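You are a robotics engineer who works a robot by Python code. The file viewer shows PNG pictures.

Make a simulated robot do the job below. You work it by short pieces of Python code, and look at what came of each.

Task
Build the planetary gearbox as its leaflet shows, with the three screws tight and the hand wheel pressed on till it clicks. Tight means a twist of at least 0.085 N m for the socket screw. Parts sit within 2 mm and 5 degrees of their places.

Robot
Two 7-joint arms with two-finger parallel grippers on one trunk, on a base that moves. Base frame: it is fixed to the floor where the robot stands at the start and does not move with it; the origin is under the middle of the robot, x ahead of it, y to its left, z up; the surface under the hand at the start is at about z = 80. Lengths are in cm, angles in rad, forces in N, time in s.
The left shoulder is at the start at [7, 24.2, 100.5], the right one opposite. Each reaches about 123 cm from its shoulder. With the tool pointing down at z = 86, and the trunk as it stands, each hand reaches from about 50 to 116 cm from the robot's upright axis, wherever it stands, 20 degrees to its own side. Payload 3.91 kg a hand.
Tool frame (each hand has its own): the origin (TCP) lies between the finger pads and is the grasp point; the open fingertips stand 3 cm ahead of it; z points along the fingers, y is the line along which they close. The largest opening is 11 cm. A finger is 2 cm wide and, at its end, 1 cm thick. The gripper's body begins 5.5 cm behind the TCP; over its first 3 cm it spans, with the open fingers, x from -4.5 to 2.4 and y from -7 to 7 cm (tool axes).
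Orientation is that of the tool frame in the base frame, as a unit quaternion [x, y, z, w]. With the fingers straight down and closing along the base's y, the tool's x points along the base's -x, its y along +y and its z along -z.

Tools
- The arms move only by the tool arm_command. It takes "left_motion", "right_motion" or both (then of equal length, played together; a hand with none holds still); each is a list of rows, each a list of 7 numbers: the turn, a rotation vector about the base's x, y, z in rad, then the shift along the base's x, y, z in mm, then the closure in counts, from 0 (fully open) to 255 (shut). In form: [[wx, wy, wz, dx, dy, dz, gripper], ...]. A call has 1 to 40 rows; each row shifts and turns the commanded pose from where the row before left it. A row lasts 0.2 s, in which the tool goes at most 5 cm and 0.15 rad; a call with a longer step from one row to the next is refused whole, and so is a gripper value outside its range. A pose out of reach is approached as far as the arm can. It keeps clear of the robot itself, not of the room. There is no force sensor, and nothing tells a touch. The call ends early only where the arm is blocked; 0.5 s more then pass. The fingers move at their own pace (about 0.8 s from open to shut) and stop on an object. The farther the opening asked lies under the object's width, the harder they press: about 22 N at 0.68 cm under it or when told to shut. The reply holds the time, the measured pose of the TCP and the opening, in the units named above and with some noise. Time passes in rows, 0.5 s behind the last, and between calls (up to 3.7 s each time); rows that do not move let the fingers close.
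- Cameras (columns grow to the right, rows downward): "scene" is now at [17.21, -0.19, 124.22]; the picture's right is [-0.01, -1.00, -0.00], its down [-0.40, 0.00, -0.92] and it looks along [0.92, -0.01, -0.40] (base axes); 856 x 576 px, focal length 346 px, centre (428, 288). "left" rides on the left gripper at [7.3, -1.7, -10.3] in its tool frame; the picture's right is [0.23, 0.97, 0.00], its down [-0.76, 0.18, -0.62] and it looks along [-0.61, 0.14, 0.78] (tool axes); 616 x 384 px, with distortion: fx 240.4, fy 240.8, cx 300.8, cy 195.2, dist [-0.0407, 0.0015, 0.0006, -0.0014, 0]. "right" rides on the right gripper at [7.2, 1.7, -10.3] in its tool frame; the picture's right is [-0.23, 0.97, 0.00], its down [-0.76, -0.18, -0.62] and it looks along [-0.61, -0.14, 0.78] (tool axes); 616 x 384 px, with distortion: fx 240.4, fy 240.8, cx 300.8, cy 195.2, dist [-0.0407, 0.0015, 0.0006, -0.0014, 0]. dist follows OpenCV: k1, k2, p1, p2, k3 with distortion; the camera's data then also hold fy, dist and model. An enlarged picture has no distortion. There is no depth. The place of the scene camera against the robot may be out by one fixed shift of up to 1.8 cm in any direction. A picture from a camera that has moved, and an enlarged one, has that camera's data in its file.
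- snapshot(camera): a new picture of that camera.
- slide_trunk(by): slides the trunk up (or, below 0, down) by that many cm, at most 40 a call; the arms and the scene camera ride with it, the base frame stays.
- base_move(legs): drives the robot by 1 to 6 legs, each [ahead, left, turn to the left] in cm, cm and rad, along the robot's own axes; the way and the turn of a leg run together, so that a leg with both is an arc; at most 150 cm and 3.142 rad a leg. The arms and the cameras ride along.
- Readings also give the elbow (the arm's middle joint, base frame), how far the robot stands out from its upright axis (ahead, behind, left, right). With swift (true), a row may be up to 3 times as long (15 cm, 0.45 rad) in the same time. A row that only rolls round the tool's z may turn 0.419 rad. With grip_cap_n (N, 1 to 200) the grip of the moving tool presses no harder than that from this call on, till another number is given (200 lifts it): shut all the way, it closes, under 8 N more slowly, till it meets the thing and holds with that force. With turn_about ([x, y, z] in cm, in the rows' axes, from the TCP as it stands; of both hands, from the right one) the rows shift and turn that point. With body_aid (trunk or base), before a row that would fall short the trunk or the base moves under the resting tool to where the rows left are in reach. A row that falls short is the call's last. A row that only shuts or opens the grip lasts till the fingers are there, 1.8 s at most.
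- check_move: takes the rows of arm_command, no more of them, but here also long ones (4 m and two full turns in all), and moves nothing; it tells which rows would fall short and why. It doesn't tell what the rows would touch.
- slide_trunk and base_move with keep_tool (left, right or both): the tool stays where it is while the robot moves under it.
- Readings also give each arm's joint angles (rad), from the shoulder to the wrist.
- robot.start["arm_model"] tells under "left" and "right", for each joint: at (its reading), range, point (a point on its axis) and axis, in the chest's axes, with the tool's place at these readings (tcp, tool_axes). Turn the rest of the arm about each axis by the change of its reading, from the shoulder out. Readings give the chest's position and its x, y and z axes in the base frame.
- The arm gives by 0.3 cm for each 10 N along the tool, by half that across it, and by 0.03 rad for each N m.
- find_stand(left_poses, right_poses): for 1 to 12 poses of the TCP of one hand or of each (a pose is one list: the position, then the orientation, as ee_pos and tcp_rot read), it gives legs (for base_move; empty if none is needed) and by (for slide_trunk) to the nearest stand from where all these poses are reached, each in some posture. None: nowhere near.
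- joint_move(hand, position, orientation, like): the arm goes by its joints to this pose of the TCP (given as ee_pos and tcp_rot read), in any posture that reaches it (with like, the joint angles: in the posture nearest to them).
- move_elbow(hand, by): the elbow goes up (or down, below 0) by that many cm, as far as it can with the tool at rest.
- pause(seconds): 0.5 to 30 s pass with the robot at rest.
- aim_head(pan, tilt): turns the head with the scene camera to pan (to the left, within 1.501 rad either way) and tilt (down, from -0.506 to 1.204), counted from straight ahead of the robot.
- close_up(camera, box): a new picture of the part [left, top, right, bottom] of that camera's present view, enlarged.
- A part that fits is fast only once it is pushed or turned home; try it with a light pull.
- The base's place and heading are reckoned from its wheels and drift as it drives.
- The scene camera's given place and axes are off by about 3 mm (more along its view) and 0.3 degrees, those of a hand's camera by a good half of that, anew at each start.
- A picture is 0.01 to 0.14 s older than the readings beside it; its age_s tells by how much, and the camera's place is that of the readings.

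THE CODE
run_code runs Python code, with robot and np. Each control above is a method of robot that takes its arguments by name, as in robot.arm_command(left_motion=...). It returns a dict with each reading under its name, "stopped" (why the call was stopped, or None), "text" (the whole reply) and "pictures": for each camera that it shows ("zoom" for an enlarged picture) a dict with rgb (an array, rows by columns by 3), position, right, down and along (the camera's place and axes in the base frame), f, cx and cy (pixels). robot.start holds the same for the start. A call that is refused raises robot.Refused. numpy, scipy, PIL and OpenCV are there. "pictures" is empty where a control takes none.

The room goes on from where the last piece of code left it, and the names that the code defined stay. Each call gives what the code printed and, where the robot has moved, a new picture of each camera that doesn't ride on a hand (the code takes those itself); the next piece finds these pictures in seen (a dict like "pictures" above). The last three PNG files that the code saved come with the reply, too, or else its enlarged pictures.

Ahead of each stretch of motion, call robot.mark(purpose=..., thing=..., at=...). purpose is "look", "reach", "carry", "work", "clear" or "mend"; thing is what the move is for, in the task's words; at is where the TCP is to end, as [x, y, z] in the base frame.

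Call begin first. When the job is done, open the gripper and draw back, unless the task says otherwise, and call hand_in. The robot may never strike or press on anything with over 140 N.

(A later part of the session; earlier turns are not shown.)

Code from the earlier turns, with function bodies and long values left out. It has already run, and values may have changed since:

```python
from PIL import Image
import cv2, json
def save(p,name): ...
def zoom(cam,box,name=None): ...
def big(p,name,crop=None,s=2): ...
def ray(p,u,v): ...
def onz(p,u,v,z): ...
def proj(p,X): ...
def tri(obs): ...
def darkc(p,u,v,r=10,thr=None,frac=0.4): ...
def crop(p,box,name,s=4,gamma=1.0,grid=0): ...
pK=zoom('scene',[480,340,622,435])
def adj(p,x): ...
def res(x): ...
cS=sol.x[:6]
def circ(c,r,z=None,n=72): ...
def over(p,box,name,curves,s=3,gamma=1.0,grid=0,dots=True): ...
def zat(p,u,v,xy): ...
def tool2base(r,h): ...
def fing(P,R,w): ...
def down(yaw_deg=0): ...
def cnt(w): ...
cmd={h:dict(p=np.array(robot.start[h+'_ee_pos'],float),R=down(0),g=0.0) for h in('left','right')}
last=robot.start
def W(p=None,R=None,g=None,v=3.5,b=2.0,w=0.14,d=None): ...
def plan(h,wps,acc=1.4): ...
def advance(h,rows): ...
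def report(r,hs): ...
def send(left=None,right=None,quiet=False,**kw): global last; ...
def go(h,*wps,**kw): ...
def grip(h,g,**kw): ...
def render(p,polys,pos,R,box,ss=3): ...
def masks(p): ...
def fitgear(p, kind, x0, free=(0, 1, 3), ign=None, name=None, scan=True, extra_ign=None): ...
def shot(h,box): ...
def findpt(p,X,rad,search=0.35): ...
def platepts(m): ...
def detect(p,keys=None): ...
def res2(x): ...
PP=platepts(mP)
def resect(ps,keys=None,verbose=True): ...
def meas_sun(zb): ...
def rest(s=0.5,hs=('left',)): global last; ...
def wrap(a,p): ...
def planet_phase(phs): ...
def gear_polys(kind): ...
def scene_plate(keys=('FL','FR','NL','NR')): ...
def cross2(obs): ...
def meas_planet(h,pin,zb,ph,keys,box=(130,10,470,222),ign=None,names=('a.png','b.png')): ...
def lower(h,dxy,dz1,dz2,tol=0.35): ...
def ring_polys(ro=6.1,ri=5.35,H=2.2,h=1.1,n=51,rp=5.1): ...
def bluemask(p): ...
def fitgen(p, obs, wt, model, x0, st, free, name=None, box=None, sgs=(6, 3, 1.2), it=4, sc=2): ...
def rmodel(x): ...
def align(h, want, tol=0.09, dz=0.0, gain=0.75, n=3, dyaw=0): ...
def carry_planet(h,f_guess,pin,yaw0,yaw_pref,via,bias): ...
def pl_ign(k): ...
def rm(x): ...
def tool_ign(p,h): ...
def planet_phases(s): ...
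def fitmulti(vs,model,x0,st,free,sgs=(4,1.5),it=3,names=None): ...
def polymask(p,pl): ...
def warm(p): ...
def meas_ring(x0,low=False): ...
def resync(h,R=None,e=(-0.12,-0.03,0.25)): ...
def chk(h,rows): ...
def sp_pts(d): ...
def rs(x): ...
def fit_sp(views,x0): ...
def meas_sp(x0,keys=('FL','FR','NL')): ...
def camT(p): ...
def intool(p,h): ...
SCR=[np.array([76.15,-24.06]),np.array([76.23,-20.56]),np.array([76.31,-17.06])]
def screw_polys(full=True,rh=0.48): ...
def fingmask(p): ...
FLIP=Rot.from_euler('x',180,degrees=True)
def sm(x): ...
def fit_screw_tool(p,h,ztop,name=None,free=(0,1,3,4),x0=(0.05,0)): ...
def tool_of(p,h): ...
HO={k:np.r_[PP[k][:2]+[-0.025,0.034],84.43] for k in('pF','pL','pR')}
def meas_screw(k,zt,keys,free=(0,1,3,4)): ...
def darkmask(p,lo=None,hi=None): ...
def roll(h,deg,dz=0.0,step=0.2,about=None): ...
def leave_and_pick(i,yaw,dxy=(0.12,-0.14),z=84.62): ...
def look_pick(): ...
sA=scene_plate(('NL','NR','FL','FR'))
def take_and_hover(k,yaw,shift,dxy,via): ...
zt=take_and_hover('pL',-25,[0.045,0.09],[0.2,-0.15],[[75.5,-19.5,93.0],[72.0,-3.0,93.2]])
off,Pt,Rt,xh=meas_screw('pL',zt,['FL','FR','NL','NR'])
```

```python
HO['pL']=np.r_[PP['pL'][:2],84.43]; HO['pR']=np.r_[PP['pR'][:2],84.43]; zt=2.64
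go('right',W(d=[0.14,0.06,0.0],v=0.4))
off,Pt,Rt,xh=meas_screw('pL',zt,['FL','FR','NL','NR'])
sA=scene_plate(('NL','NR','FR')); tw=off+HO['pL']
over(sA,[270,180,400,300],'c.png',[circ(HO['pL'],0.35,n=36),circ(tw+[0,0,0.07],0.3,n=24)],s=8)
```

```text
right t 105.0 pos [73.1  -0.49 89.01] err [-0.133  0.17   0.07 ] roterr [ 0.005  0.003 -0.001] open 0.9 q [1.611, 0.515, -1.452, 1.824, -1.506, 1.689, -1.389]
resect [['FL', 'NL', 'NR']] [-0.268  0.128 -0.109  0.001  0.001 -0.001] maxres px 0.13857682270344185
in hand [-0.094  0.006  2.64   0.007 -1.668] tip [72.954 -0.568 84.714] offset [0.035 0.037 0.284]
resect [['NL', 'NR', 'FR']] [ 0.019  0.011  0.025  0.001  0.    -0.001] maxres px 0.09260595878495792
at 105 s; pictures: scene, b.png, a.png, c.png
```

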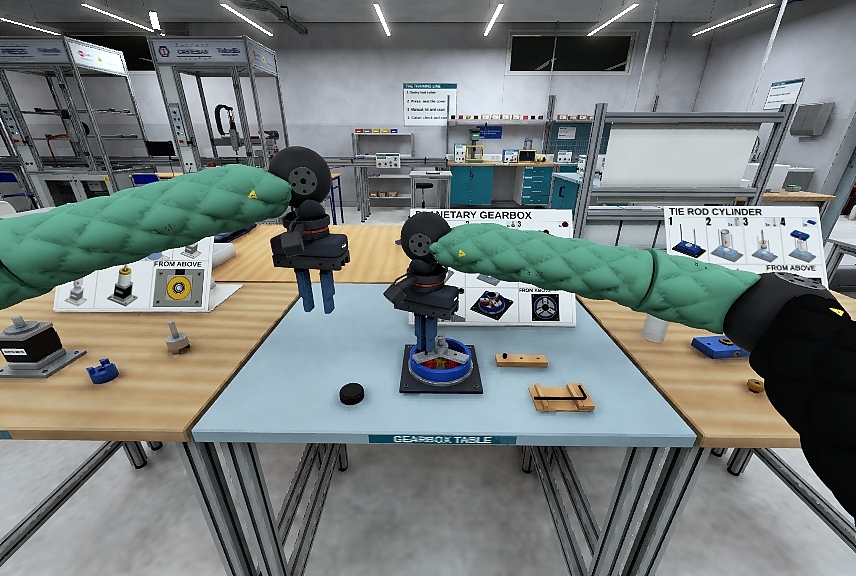

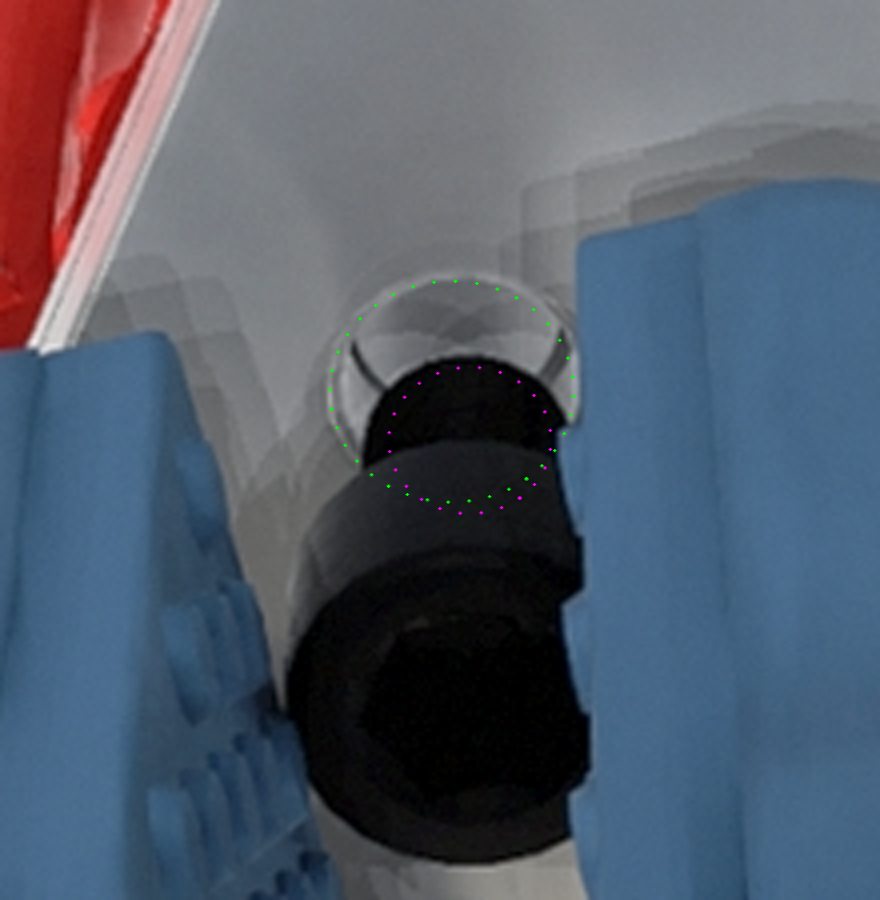

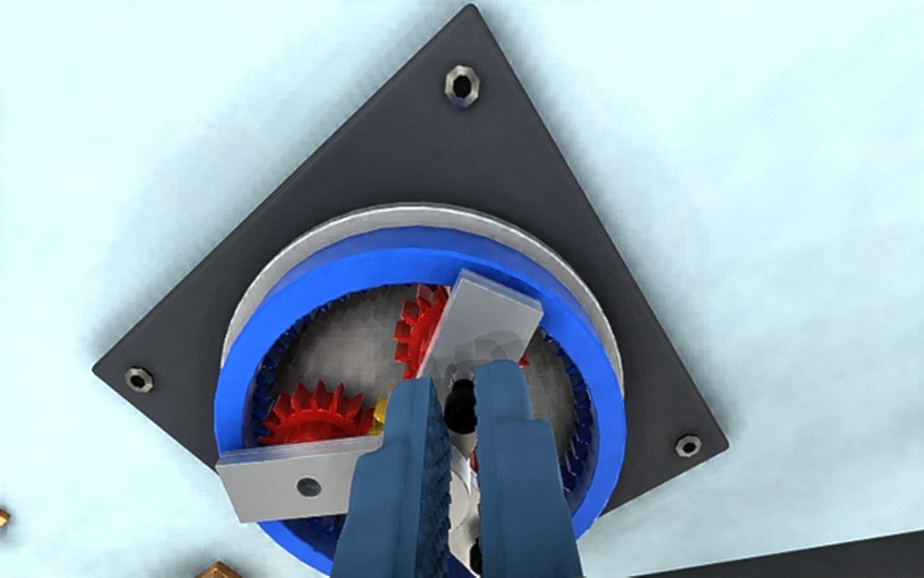

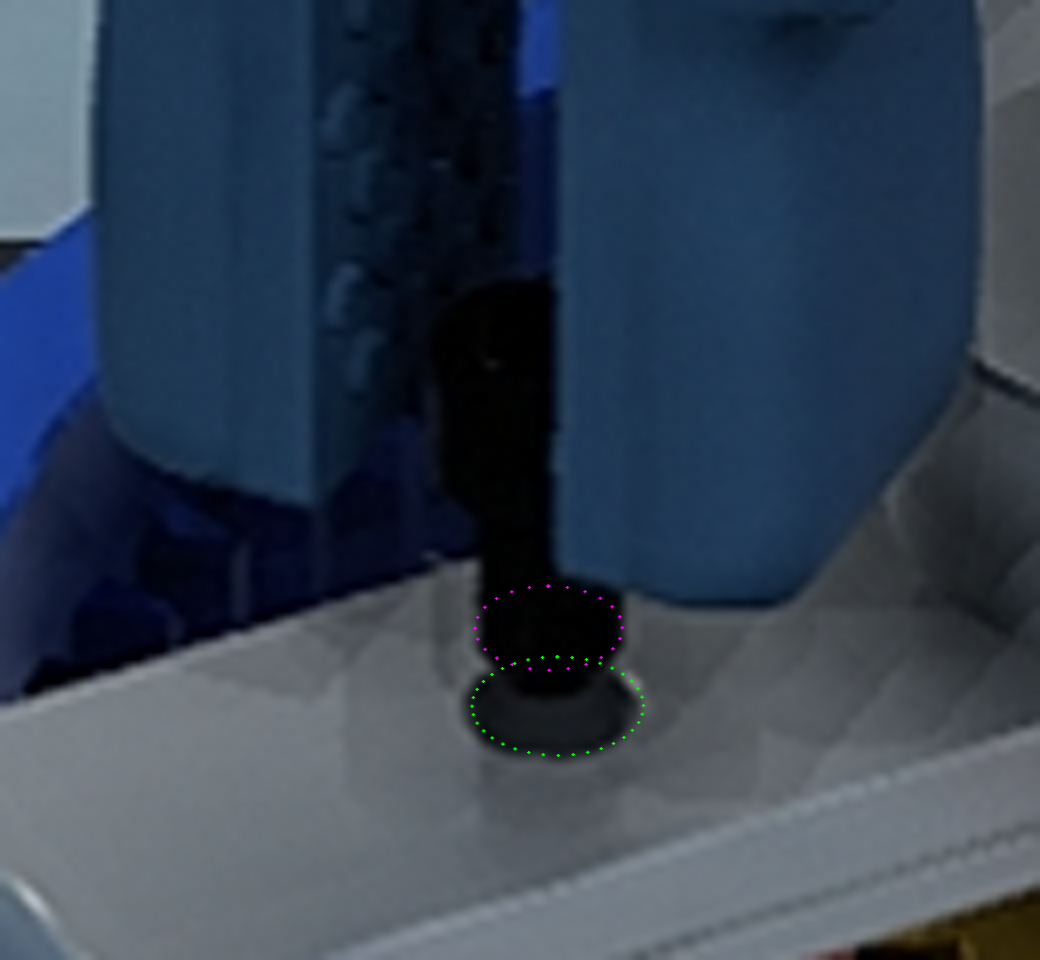

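```python
def start_screw(k,off,xh,keys,deg=-70):
    go('right',W(d=[-0.4*off[0],-0.4*off[1],-(off[2]+0.57)],v=0.3))
    def tz():
        w=shot('right',[130,10,470,222]); z=shot('right',[255,105,358,169]); Pt,Rt=tool_of(adj(z,resect([w],list(keys))),'right'); print('TCP',Pt); return Pt,crop(z,[200,200,360,385],None,s=3,gamma=0.7)
    P1,i1=tz(); depth=P1[2]-xh[2]-1.6-84.43; print('depth',depth)
    if depth>-0.35: Image.fromarray(i1).save('a.png'); return False
    robot.mark(purpose='work',thing='screw',at=[*HO[k][:2],88.2])
    rows=roll('right',deg,dz=-0.02,step=0.14,about=np.array([xh[0],0,0]))
    if not chk('right',rows): return False
    send(right=rows); P2,i2=tz()
    go('right',W(d=[0,0,0.35],v=0.3)); P3,i3=tz()
    Image.fromarray(np.hstack([i1,i2,i3])).save('a.png'); return True
print(start_screw('pL',off,xh,['FL','FR','NL','NR']))
```

```text
right t 105.9 pos [72.94 -0.52 88.37] err [-0.279  0.155  0.284] roterr [ 0.003  0.003 -0.001] open 0.89 q [1.604, 0.517, -1.456, 1.826, -1.515, 1.684, -1.391]
resect [['FL', 'NL', 'NR']] [-0.152  0.055  0.067  0.001 -0.    -0.002] maxres px 0.3320280392231325
TCP [72.849 -0.559 88.204]
depth -0.4655381625218524
right t 108.5 pos [73.03 -0.53 88.16] err [-0.283  0.091  0.094] roterr [ 0.     0.003 -0.002] open 0.9 q [1.614, 0.515, -1.48, 1.824, -1.513, 1.669, -0.169]
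resect [['FL', 'FR', 'NL']] [-0.092  0.051 -0.018 -0.001 -0.    -0.001] maxres px 0.25005066069468285
TCP [72.945 -0.492 88.164]
right t 109.0 pos [73.04 -0.51 88.17] err [-0.273  0.111 -0.246] roterr [-0.005  0.006 -0.005] open 0.9 q [1.616, 0.513, -1.48, 1.822, -1.51, 1.672, -0.166]
resect [['FL', 'FR', 'NL']] [-0.171  0.116 -0.029 -0.001 -0.    -0.001] maxres px 0.2915530182953603
TCP [72.955 -0.482 88.173]
True
at 109 s; pictures: scene, a.png
```

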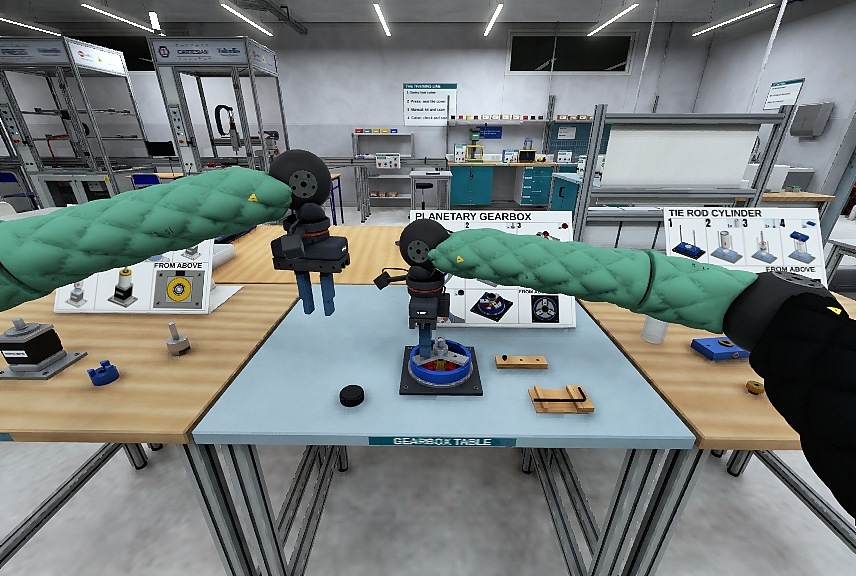

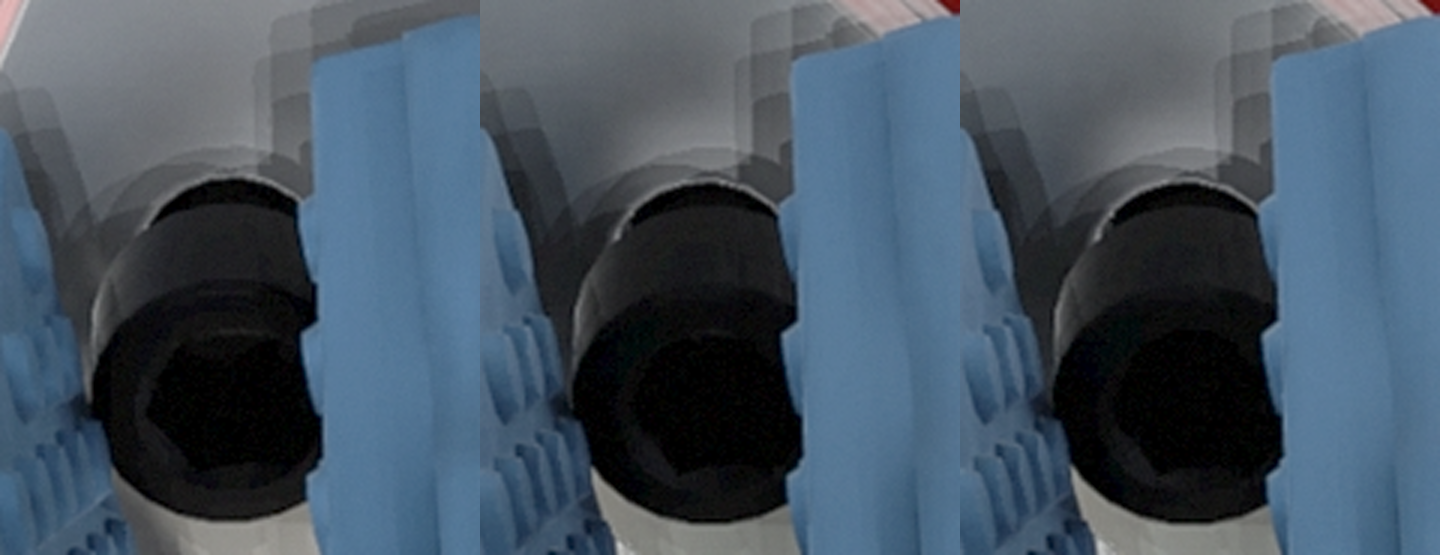

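```python
def leave_and_pick(i,yaw,dxy,z,up):
    robot.mark(purpose='clear',thing='screw',at=list(cmd['right']['p']+[0,0,3]))
    grip('right',cnt(1.6),quiet=True)
    t=SCR[i]+dxy
    rows=plan('right',[W(d=[0,0,up],b=1.2,v=2),W([t[0]-1,t[1]+5,92.0],b=3),W([t[0],t[1],89.0],R=down(yaw),g=cnt(1.9),b=2),W([t[0],t[1],z],v=1.3)])
    robot.mark(purpose='reach',thing='screw',at=[*SCR[i],84.7])
    if chk('right',rows): send(right=rows)
    return look_pick()
xh,Rt=leave_and_pick(2,-86,[0.17,-0.06],84.62,4.2)
sA=scene_plate(('NL','NR','FL','FR')); crop(sA,[280,120,560,320],'c.png',s=4,grid=20)
```

```text
right t 113.3 pos [ 76.04 -17.01  84.77] err [-0.44  0.11  0.15] roterr [-0.001  0.001 -0.006] open 1.89 q [1.569, 0.766, -1.485, 1.85, -1.557, 1.648, -0.553]
head in tool [0.03  0.268 2.623] base shift [ 0.266  0.046 -0.   ]
resect [['NL', 'NR', 'FL', 'FR']] [ 0.025  0.02   0.015  0.     0.    -0.001] maxres px 0.10724672264365154
at 113 s; pictures: scene, a.png, c.png
```

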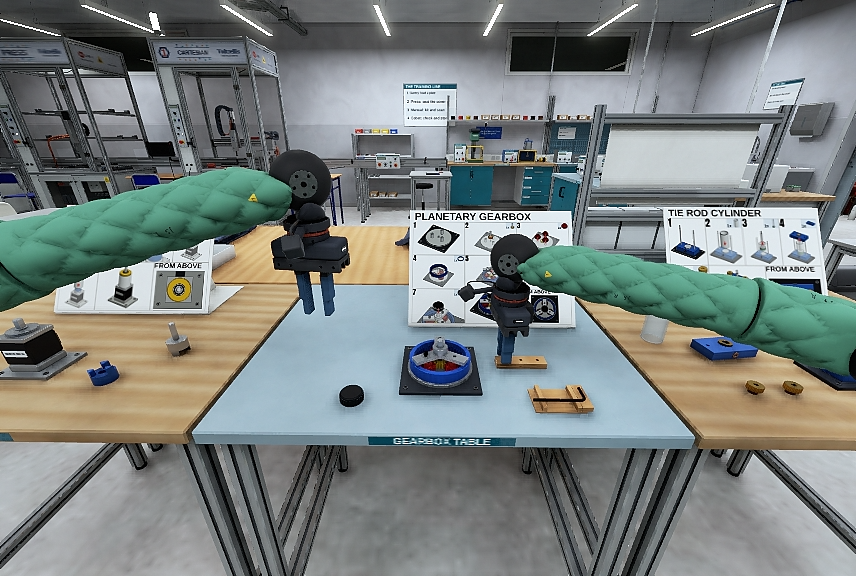

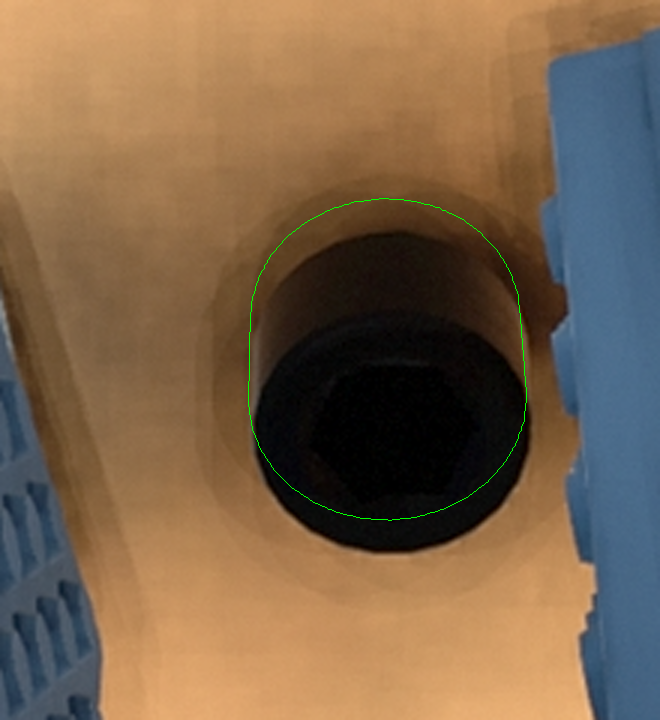

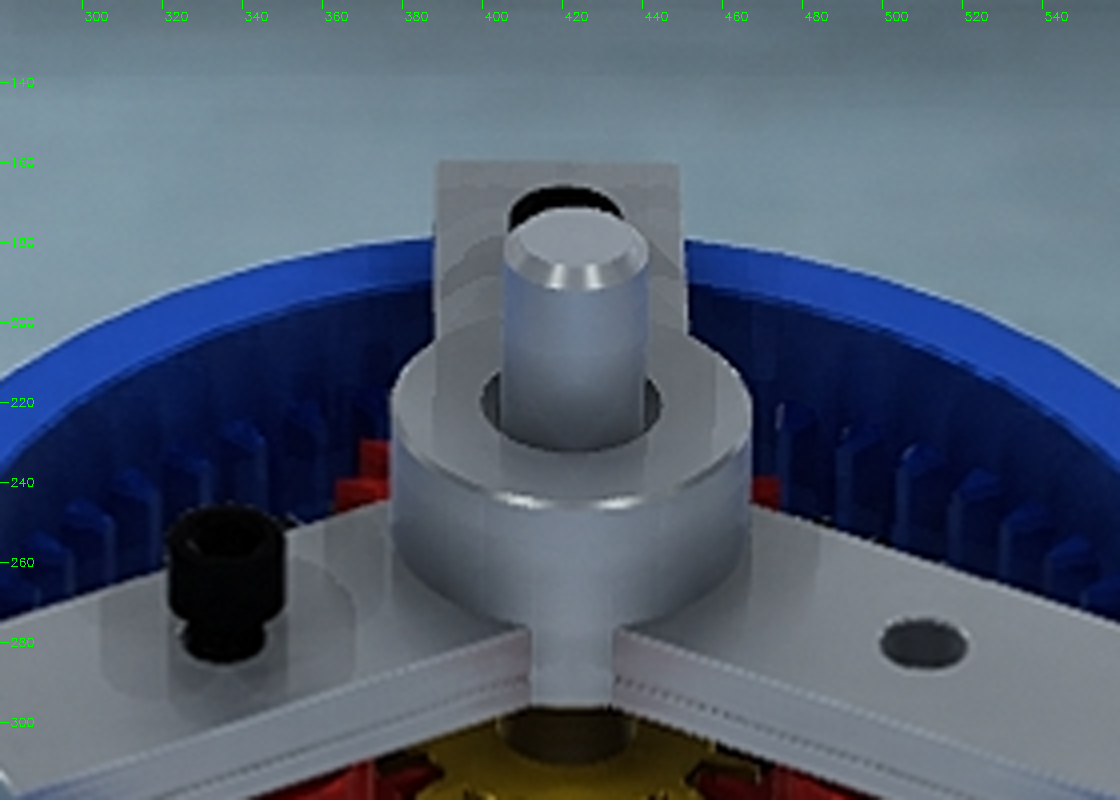

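```python
print('screw L top',zat(sA,280+227/4-.375,120+506/4-.375,[PP['pL'][0]+0.46,-0.6]))
zt0=xh[2]
zt=take_and_hover('pR',-86,[0.21,-0.06],[0.34,-0.08],[[76.0,-16.0,91.0]])
zt=(zt+zt0)/2
off,Pt,Rt,xh=meas_screw('pR',zt,['FL','FR','NL','NR'])
print(fit_screw_tool(shot('right',[255,105,358,169]),'right',zt,name='c.png'))
```

```text
screw L top [73.378 -0.607 85.388]
right t 114.9 pos [ 76.39 -16.9   84.92] err [-0.3   0.28  0.3 ] roterr [-0.002  0.004 -0.006] open 0.89 q [1.569, 0.764, -1.484, 1.841, -1.555, 1.651, -0.559]
zt 2.7970598595507568
right t 117.8 pos [72.98 -6.24 89.41] err [-0.156  0.159  0.47 ] roterr [-0.002  0.004 -0.006] open 0.89 q [1.627, 0.613, -1.461, 1.864, -1.492, 1.691, -0.377]
resect [['FR', 'NR']] [-0.117  0.114  0.147  0.     0.    -0.001] maxres px 0.19302593234030496
in hand [-0.014  0.002  2.71   0.076 -2.001] tip [72.851 -6.38  85.042] offset [ 0.055 -0.061  0.612]
(array([-0.014,  0.005,  2.71 ,  0.231, -1.977]), 64.253662109375, array([-0.069, -0.001,  4.309]))
at 118 s; pictures: scene, b.png, a.png, c.png
```

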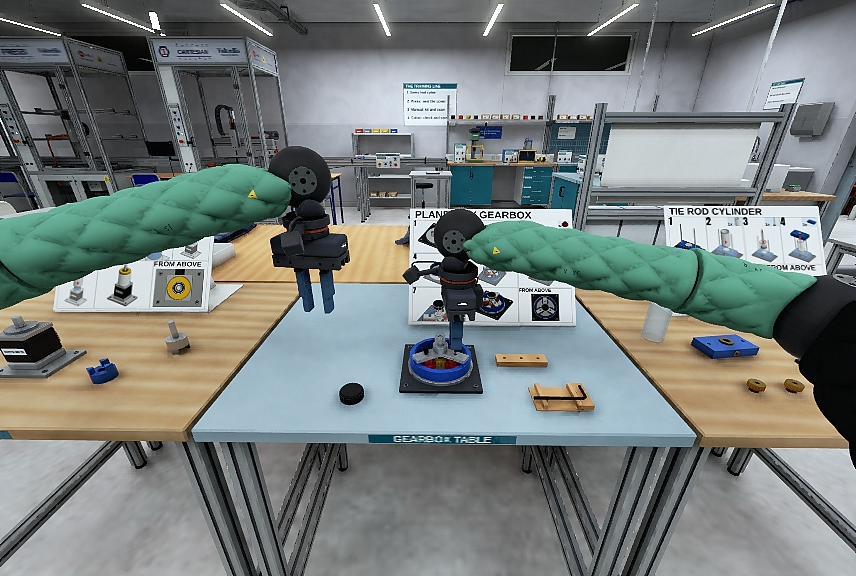

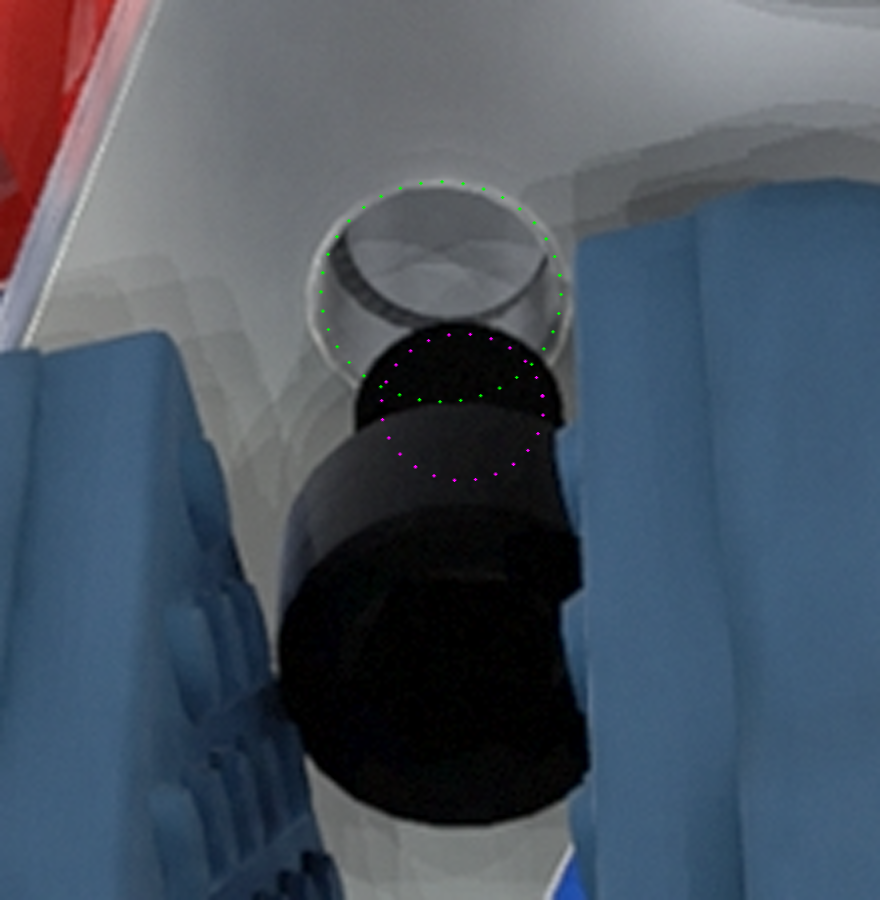

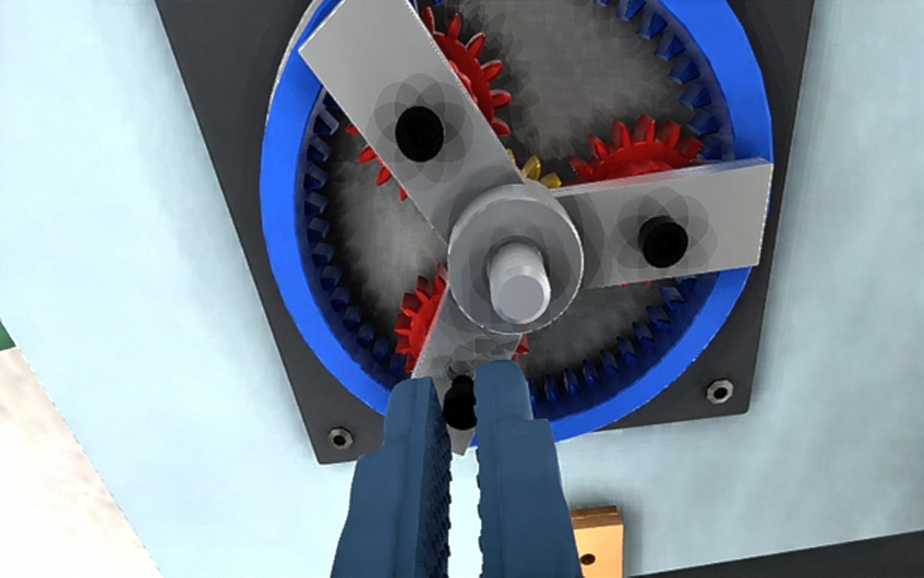

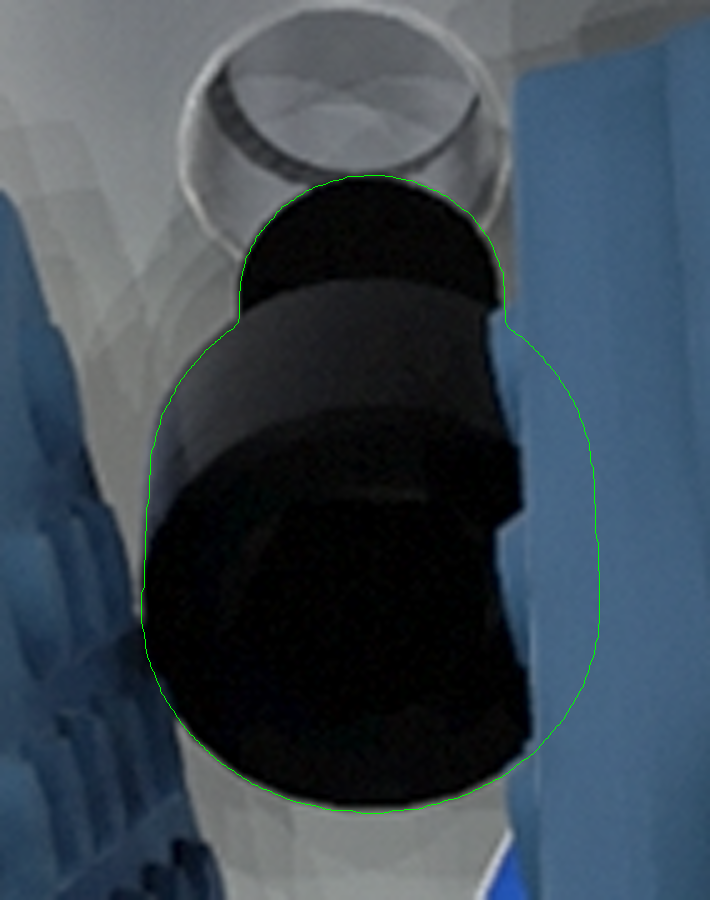

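```python
def boxat(h,X,w=103,hh=64):
    p=robot.snapshot(camera=h)['pictures'][h]; u,v=proj(p,X)[0]; H,Wd=p['rgb'].shape[:2]
    l=int(np.clip(u-w/2,0,Wd-w)); t=int(np.clip(v-hh/2,0,H-hh)); return [l,t,l+w,t+hh]
def rectify(p,c,half=0.7,n=280):
    g=np.linspace(half,-half,n); Xg,Yg=np.meshgrid(g,g,indexing='ij')   # up = +x, left = +y
    uv=proj(p,np.stack([c[0]+Xg.ravel(),c[1]+Yg.ravel(),np.full(n*n,c[2])],1)).reshape(n,n,2).astype(np.float32)
    return cv2.remap(np.asarray(p['rgb']).astype(np.float32),uv[...,0],uv[...,1],cv2.INTER_CUBIC)
def socket_view(h,k,ztop,c,N=4,half=0.7):
    X=np.r_[PP[k][:2],ztop]; b=boxat(h,X); acc=0
    for i in range(N): acc=acc+rectify(adj(zoom(h,b),c),X,half)/N
    return acc
def stretch(im,hi=None):
    g=cv2.GaussianBlur(im.mean(2),(0,0),1.5); hi=hi or np.percentile(g[70:210,70:210],97)*1.3
    return (255*np.clip(g/hi,0,1)**0.8).astype(np.uint8)
w=shot('right',[130,10,470,222]); c=resect([w],['FR','NR'])
sv={k:socket_view('right',k,85.4,c) for k in('pL','pF')}
Image.fromarray(cv2.resize(np.hstack([stretch(sv[k]) for k in sv]),None,fx=2,fy=2)).save('b.png')
print(start_screw('pR',off*np.array([1.6,1.6,1]),xh,['FL','FR','NL','NR']))
```

```text
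resect [['FR', 'NR']] [-0.117  0.113  0.146  0.     0.    -0.001] maxres px 0.1925175959661658
right t 118.9 pos [72.83 -6.11 88.32] err [-0.271  0.25   0.562] roterr [-0.001  0.001 -0.006] open 0.89 q [1.614, 0.616, -1.475, 1.873, -1.51, 1.672, -0.375]
resect [['FR', 'NR']] [-0.148  0.12  -0.047  0.001  0.001 -0.001] maxres px 0.05619879410312478
TCP [72.788 -6.287 88.277]
depth -0.46311912961488133
right t 121.2 pos [72.87 -6.21 88.18] err [-0.245  0.158  0.442] roterr [-0.003 -0.007  0.004] open 0.92 q [1.642, 0.616, -1.503, 1.871, -1.497, 1.656, 0.838]
resect [['FR', 'NL']] [ 0.025  0.102 -0.027  0.001 -0.    -0.   ] maxres px 0.024013049196526026
TCP [72.835 -6.295 88.138]
right t 121.8 pos [72.87 -6.21 88.18] err [-0.245  0.158  0.092] roterr [-0.003 -0.005  0.004] open 0.92 q [1.642, 0.616, -1.503, 1.873, -1.496, 1.656, 0.838]
resect [['FR', 'NL']] [ 0.029  0.103 -0.033  0.001 -0.    -0.001] maxres px 0.05591432528819951
TCP [72.839 -6.294 88.14 ]
True
at 122 s; pictures: scene, b.png, a.png
```

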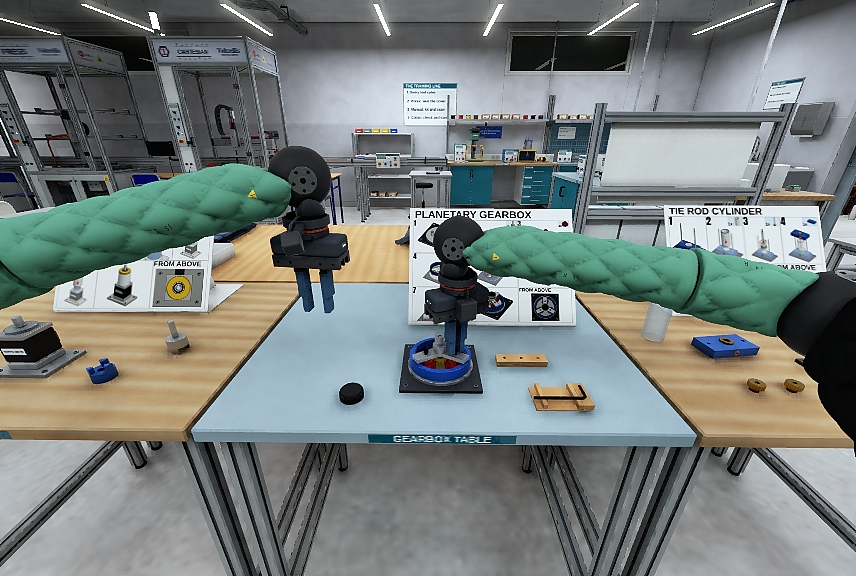

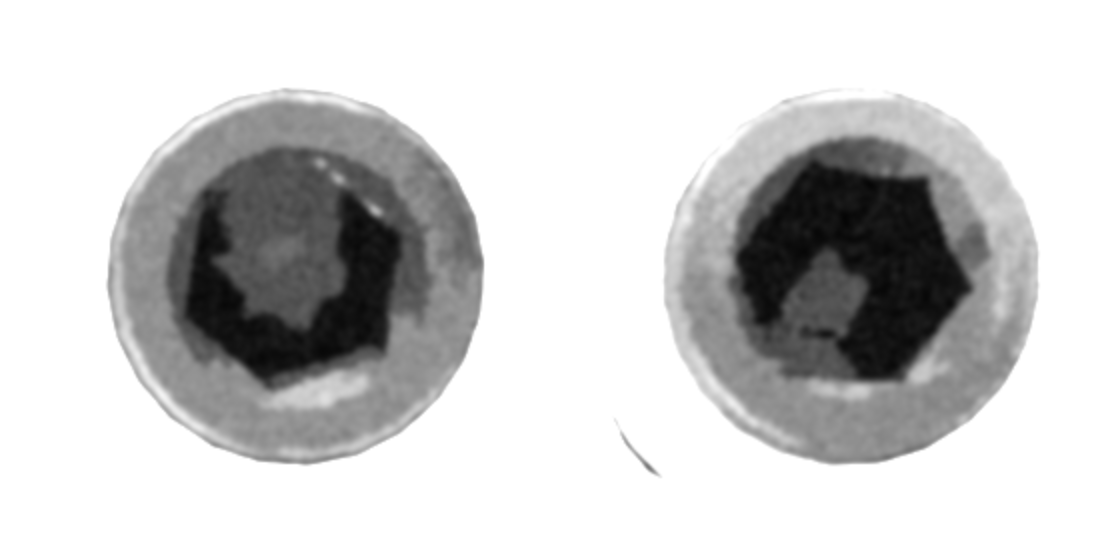

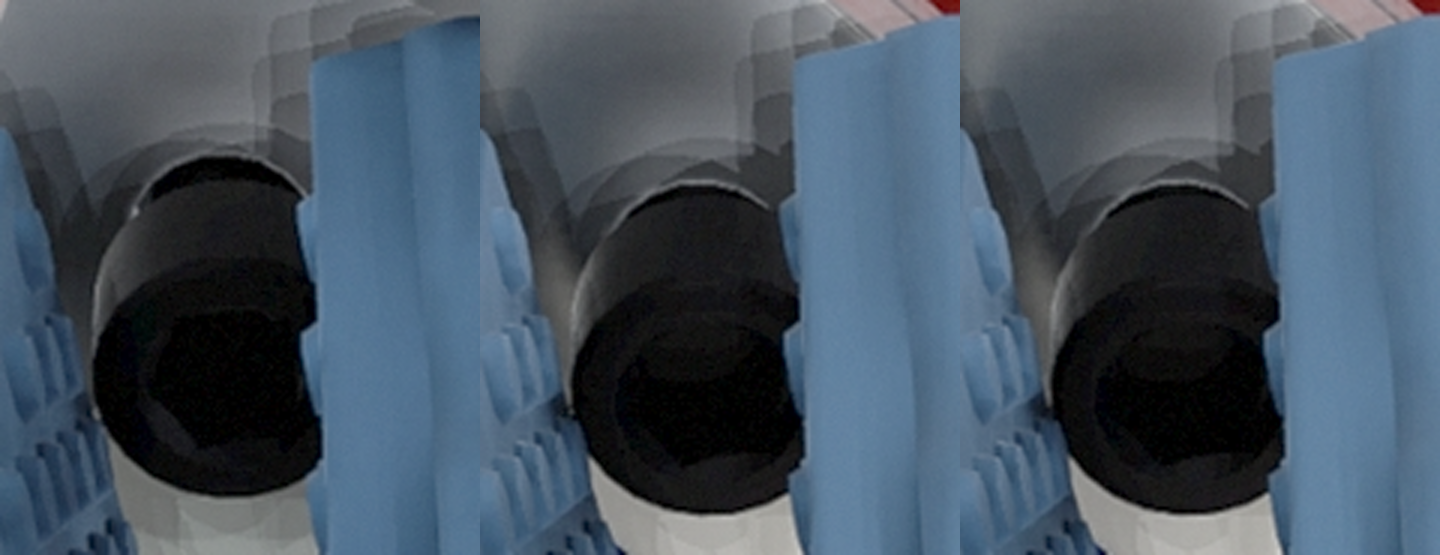

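```python
robot.mark(purpose='clear',thing='screw',at=[72.8,-6.3,91])
grip('right',cnt(1.7))
w=shot('right',[130,10,470,222]); c=resect([w],['FR','NL','FL','NR'])
sv['pR']=socket_view('right','pR',85.38,c); Image.fromarray(cv2.resize(stretch(sv['pR']),None,fx=2,fy=2)).save('b.png')
aK=adj(pK,cS); K=lambda u,v:(270+u/3-.333,250+v/3-.333)
b1=onz(aK,*K(195,593),79.9); b2=onz(aK,*K(1128,600),79.9); print('board front',b1,b2,'top',zat(aK,*K(196,573),b1))
zb=zat(aK,*K(196,573),b1)[2]
r1=onz(aK,*K(313,561),zb); r2=onz(aK,*K(393,562),zb); zr=zat(aK,*K(403,488),r2)[2]; print('rail1',r1,r2,zr)
print('rail2',onz(aK,*K(952,497),zr),onz(aK,*K(1032,497),zr),'block',onz(aK,*K(1243,497),zr),'far',onz(aK,*K(737,87),zr),onz(aK,*K(1000,87),zr))
zk=zr+0.25
e1=onz(aK,*K(147,356),zk); e2=onz(aK,*K(900,358),zk); e3=onz(aK,*K(957,134),zk); e4=onz(aK,*K(1043,265),zk); print(e1,e2,e3,e4)
```

```text
right t 122.6 pos [72.97 -6.17 88.28] err [-0.145  0.198  0.192] roterr [-0.001  0.006  0.   ] open 1.73 q [1.641, 0.614, -1.501, 1.869, -1.489, 1.658, 0.841]
resect [['NL']] [-0.06  -0.021  0.03  -0.     0.001  0.   ] maxres px 0.0349315107096686
board front [ 62.14  -19.812  79.9  ] [ 61.975 -28.799  79.9  ] top [ 62.148 -19.793  80.143]
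rail1 [ 62.297 -20.973  80.143] [ 62.277 -21.743  80.143] 81.05285404628478
rail2 [ 62.127 -26.953  81.053] [ 62.121 -27.722  81.053] block [ 62.105 -29.75   81.053] far [ 68.094 -27.124  81.053] [ 68.072 -29.882  81.053]
[ 63.841 -19.665  81.303] [ 63.754 -27.059  81.303] [ 67.04  -28.964  81.303] [ 65.07  -29.025  81.303]
at 123 s; pictures: scene, b.png
```

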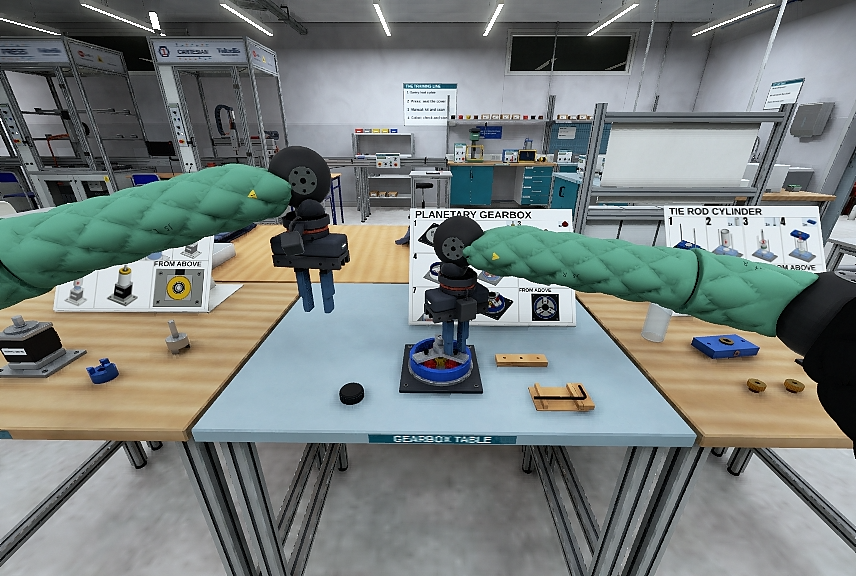

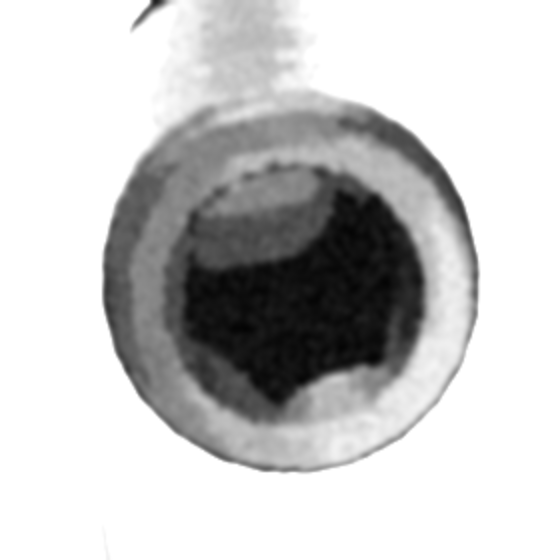

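```python
HEX={'pL':48.5,'pF':22.7,'pR':53.3}
KG=np.array([63.79,-24.0]); t=KG+[0.3,-0.12]
rows=plan('right',[W(d=[0,0,4.0],b=1.5,v=2),W([t[0],t[1],88.5],R=down(-90.7),g=cnt(2.0),b=2),W([t[0],t[1],83.75],v=1.3)])
robot.mark(purpose='reach',thing='hex key',at=[*KG,83.8])
if chk('right',rows):
    send(right=rows)
    zk1=shot('right',[190,30,430,200]); crop(zk1,[0,0,616,385],'a.png',s=2,gamma=0.7,grid=40)
    sK=adj(zoom('scene',[490,340,632,435]),cS); over(sK,[200,170,660,480],'b.png',fing(*tool2base(last,'right'),last['right_opening']),s=2.5,gamma=0.7,dots=False)
    sA=scene_plate(('NL','NR','FL','FR')); crop(sA,[280,120,560,320],'c.png',s=4,grid=20)
```

```text
right t 126.6 pos [ 63.83 -23.96  83.87] err [-0.26  0.16  0.12] roterr [ 0.001  0.001 -0.005] open 2.03 q [1.543, 1.004, -1.468, 2.154, -1.546, 1.641, -0.403]
resect [['NL', 'NR', 'FL', 'FR']] [ 0.017  0.012  0.011  0.001  0.    -0.001] maxres px 0.10049430378717261
at 127 s; pictures: scene, a.png, b.png, c.png
```

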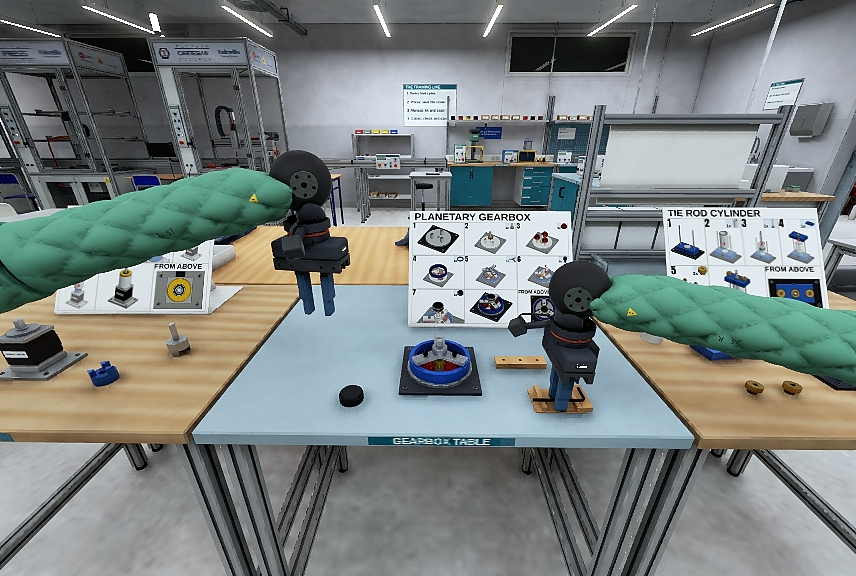

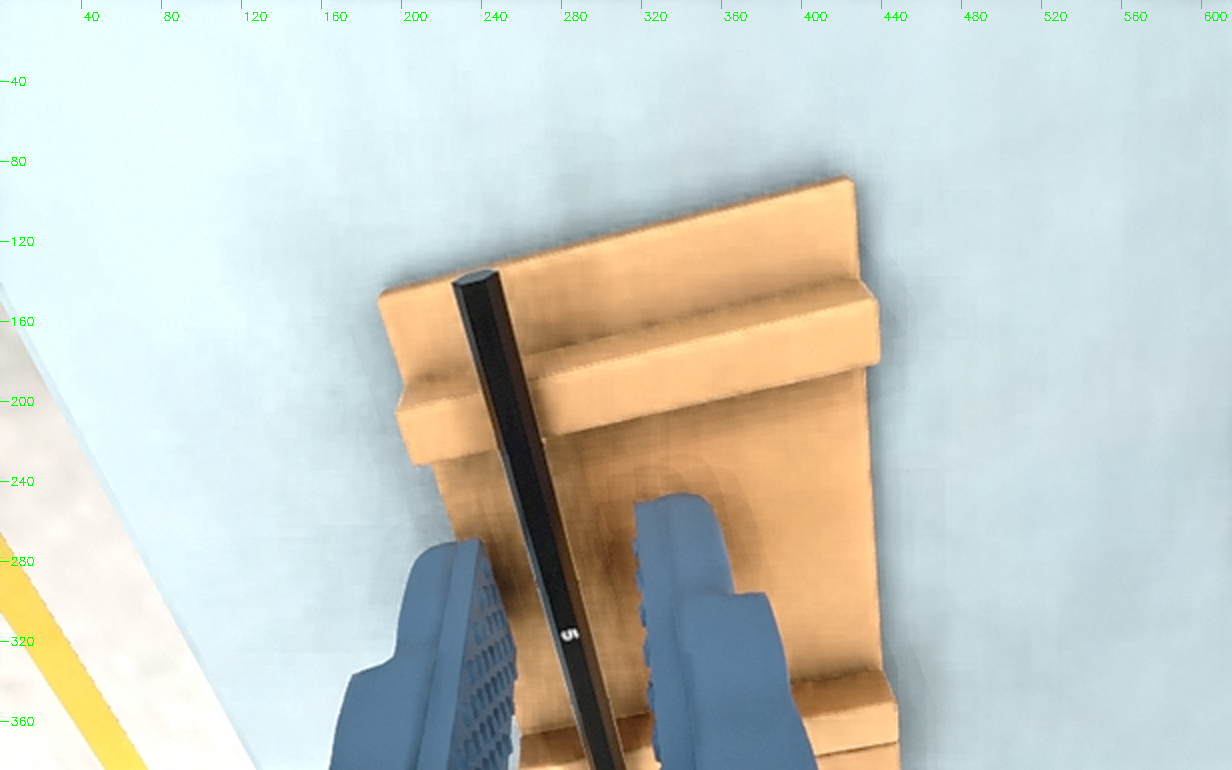

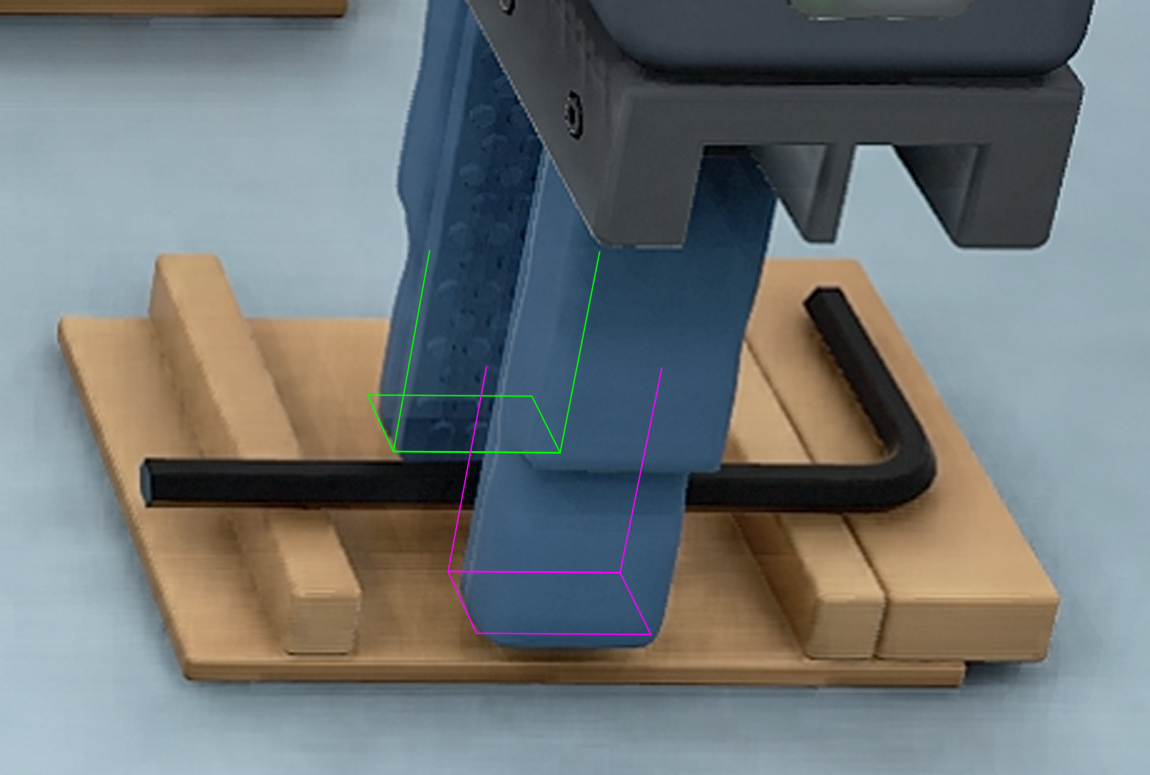

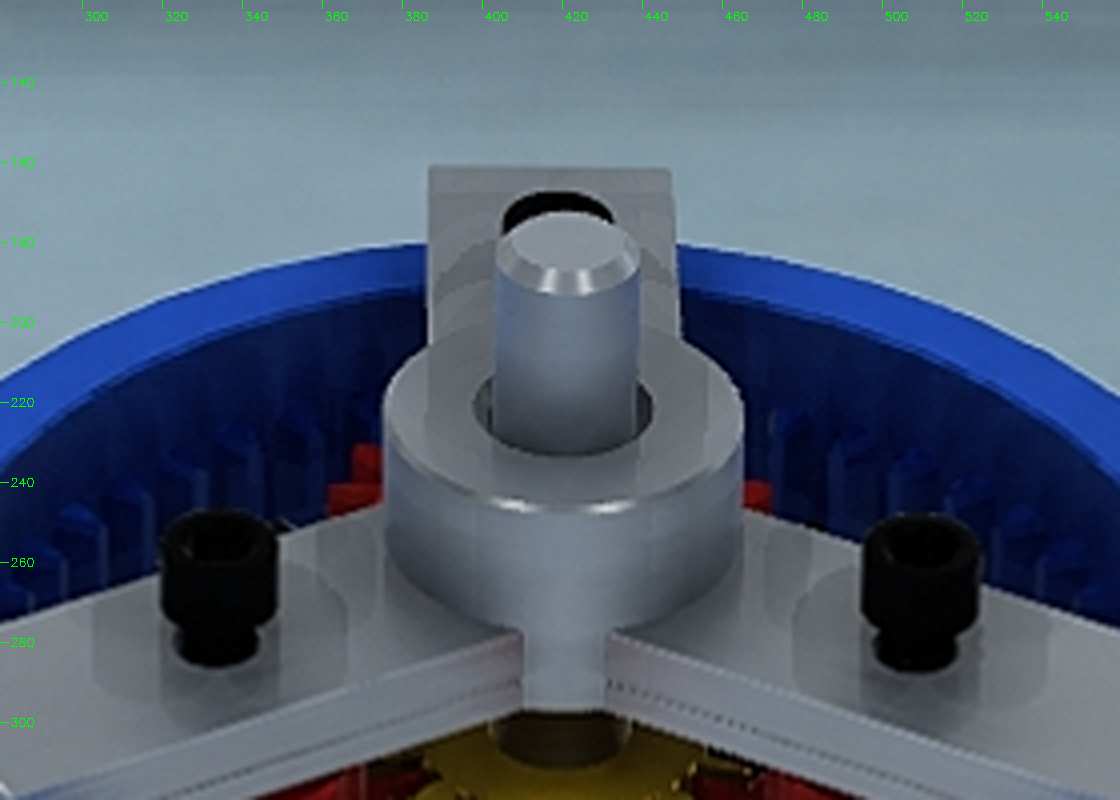

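```python
T=intool(zk1,'right'); Pt,Rt=tool_of(zk1,'right'); print(Pt)
print(onz(T,476/2,278/2,2.45),onz(T,606/2,769/2,2.45))
grip('right',255,grip_cap_n=200)
KEYPICK=dict(p=cmd['right']['p'].copy(),R=cmd['right']['R'],read=last['right_ee_pos'])
zk2=shot('right',[190,30,430,200]); crop(zk2,[0,0,616,385],'a.png',s=2,gamma=0.7,grid=40)
sK=adj(zoom('scene',[490,340,632,435]),cS); crop(sK,[200,170,660,480],'b.png',s=2.5,gamma=0.7)
```

```text
[ 63.906 -24.109  83.877]
[ 4.393 -0.106  2.45 ] [-3.07 -0.16  2.45]
right t 127.4 pos [ 63.83 -24.01  83.9 ] err [-0.26  0.11  0.15] roterr [ 0.001  0.001 -0.005] open 0.49 q [1.543, 1.004, -1.468, 2.152, -1.545, 1.641, -0.405]
at 127 s; pictures: scene, a.png, b.png
```

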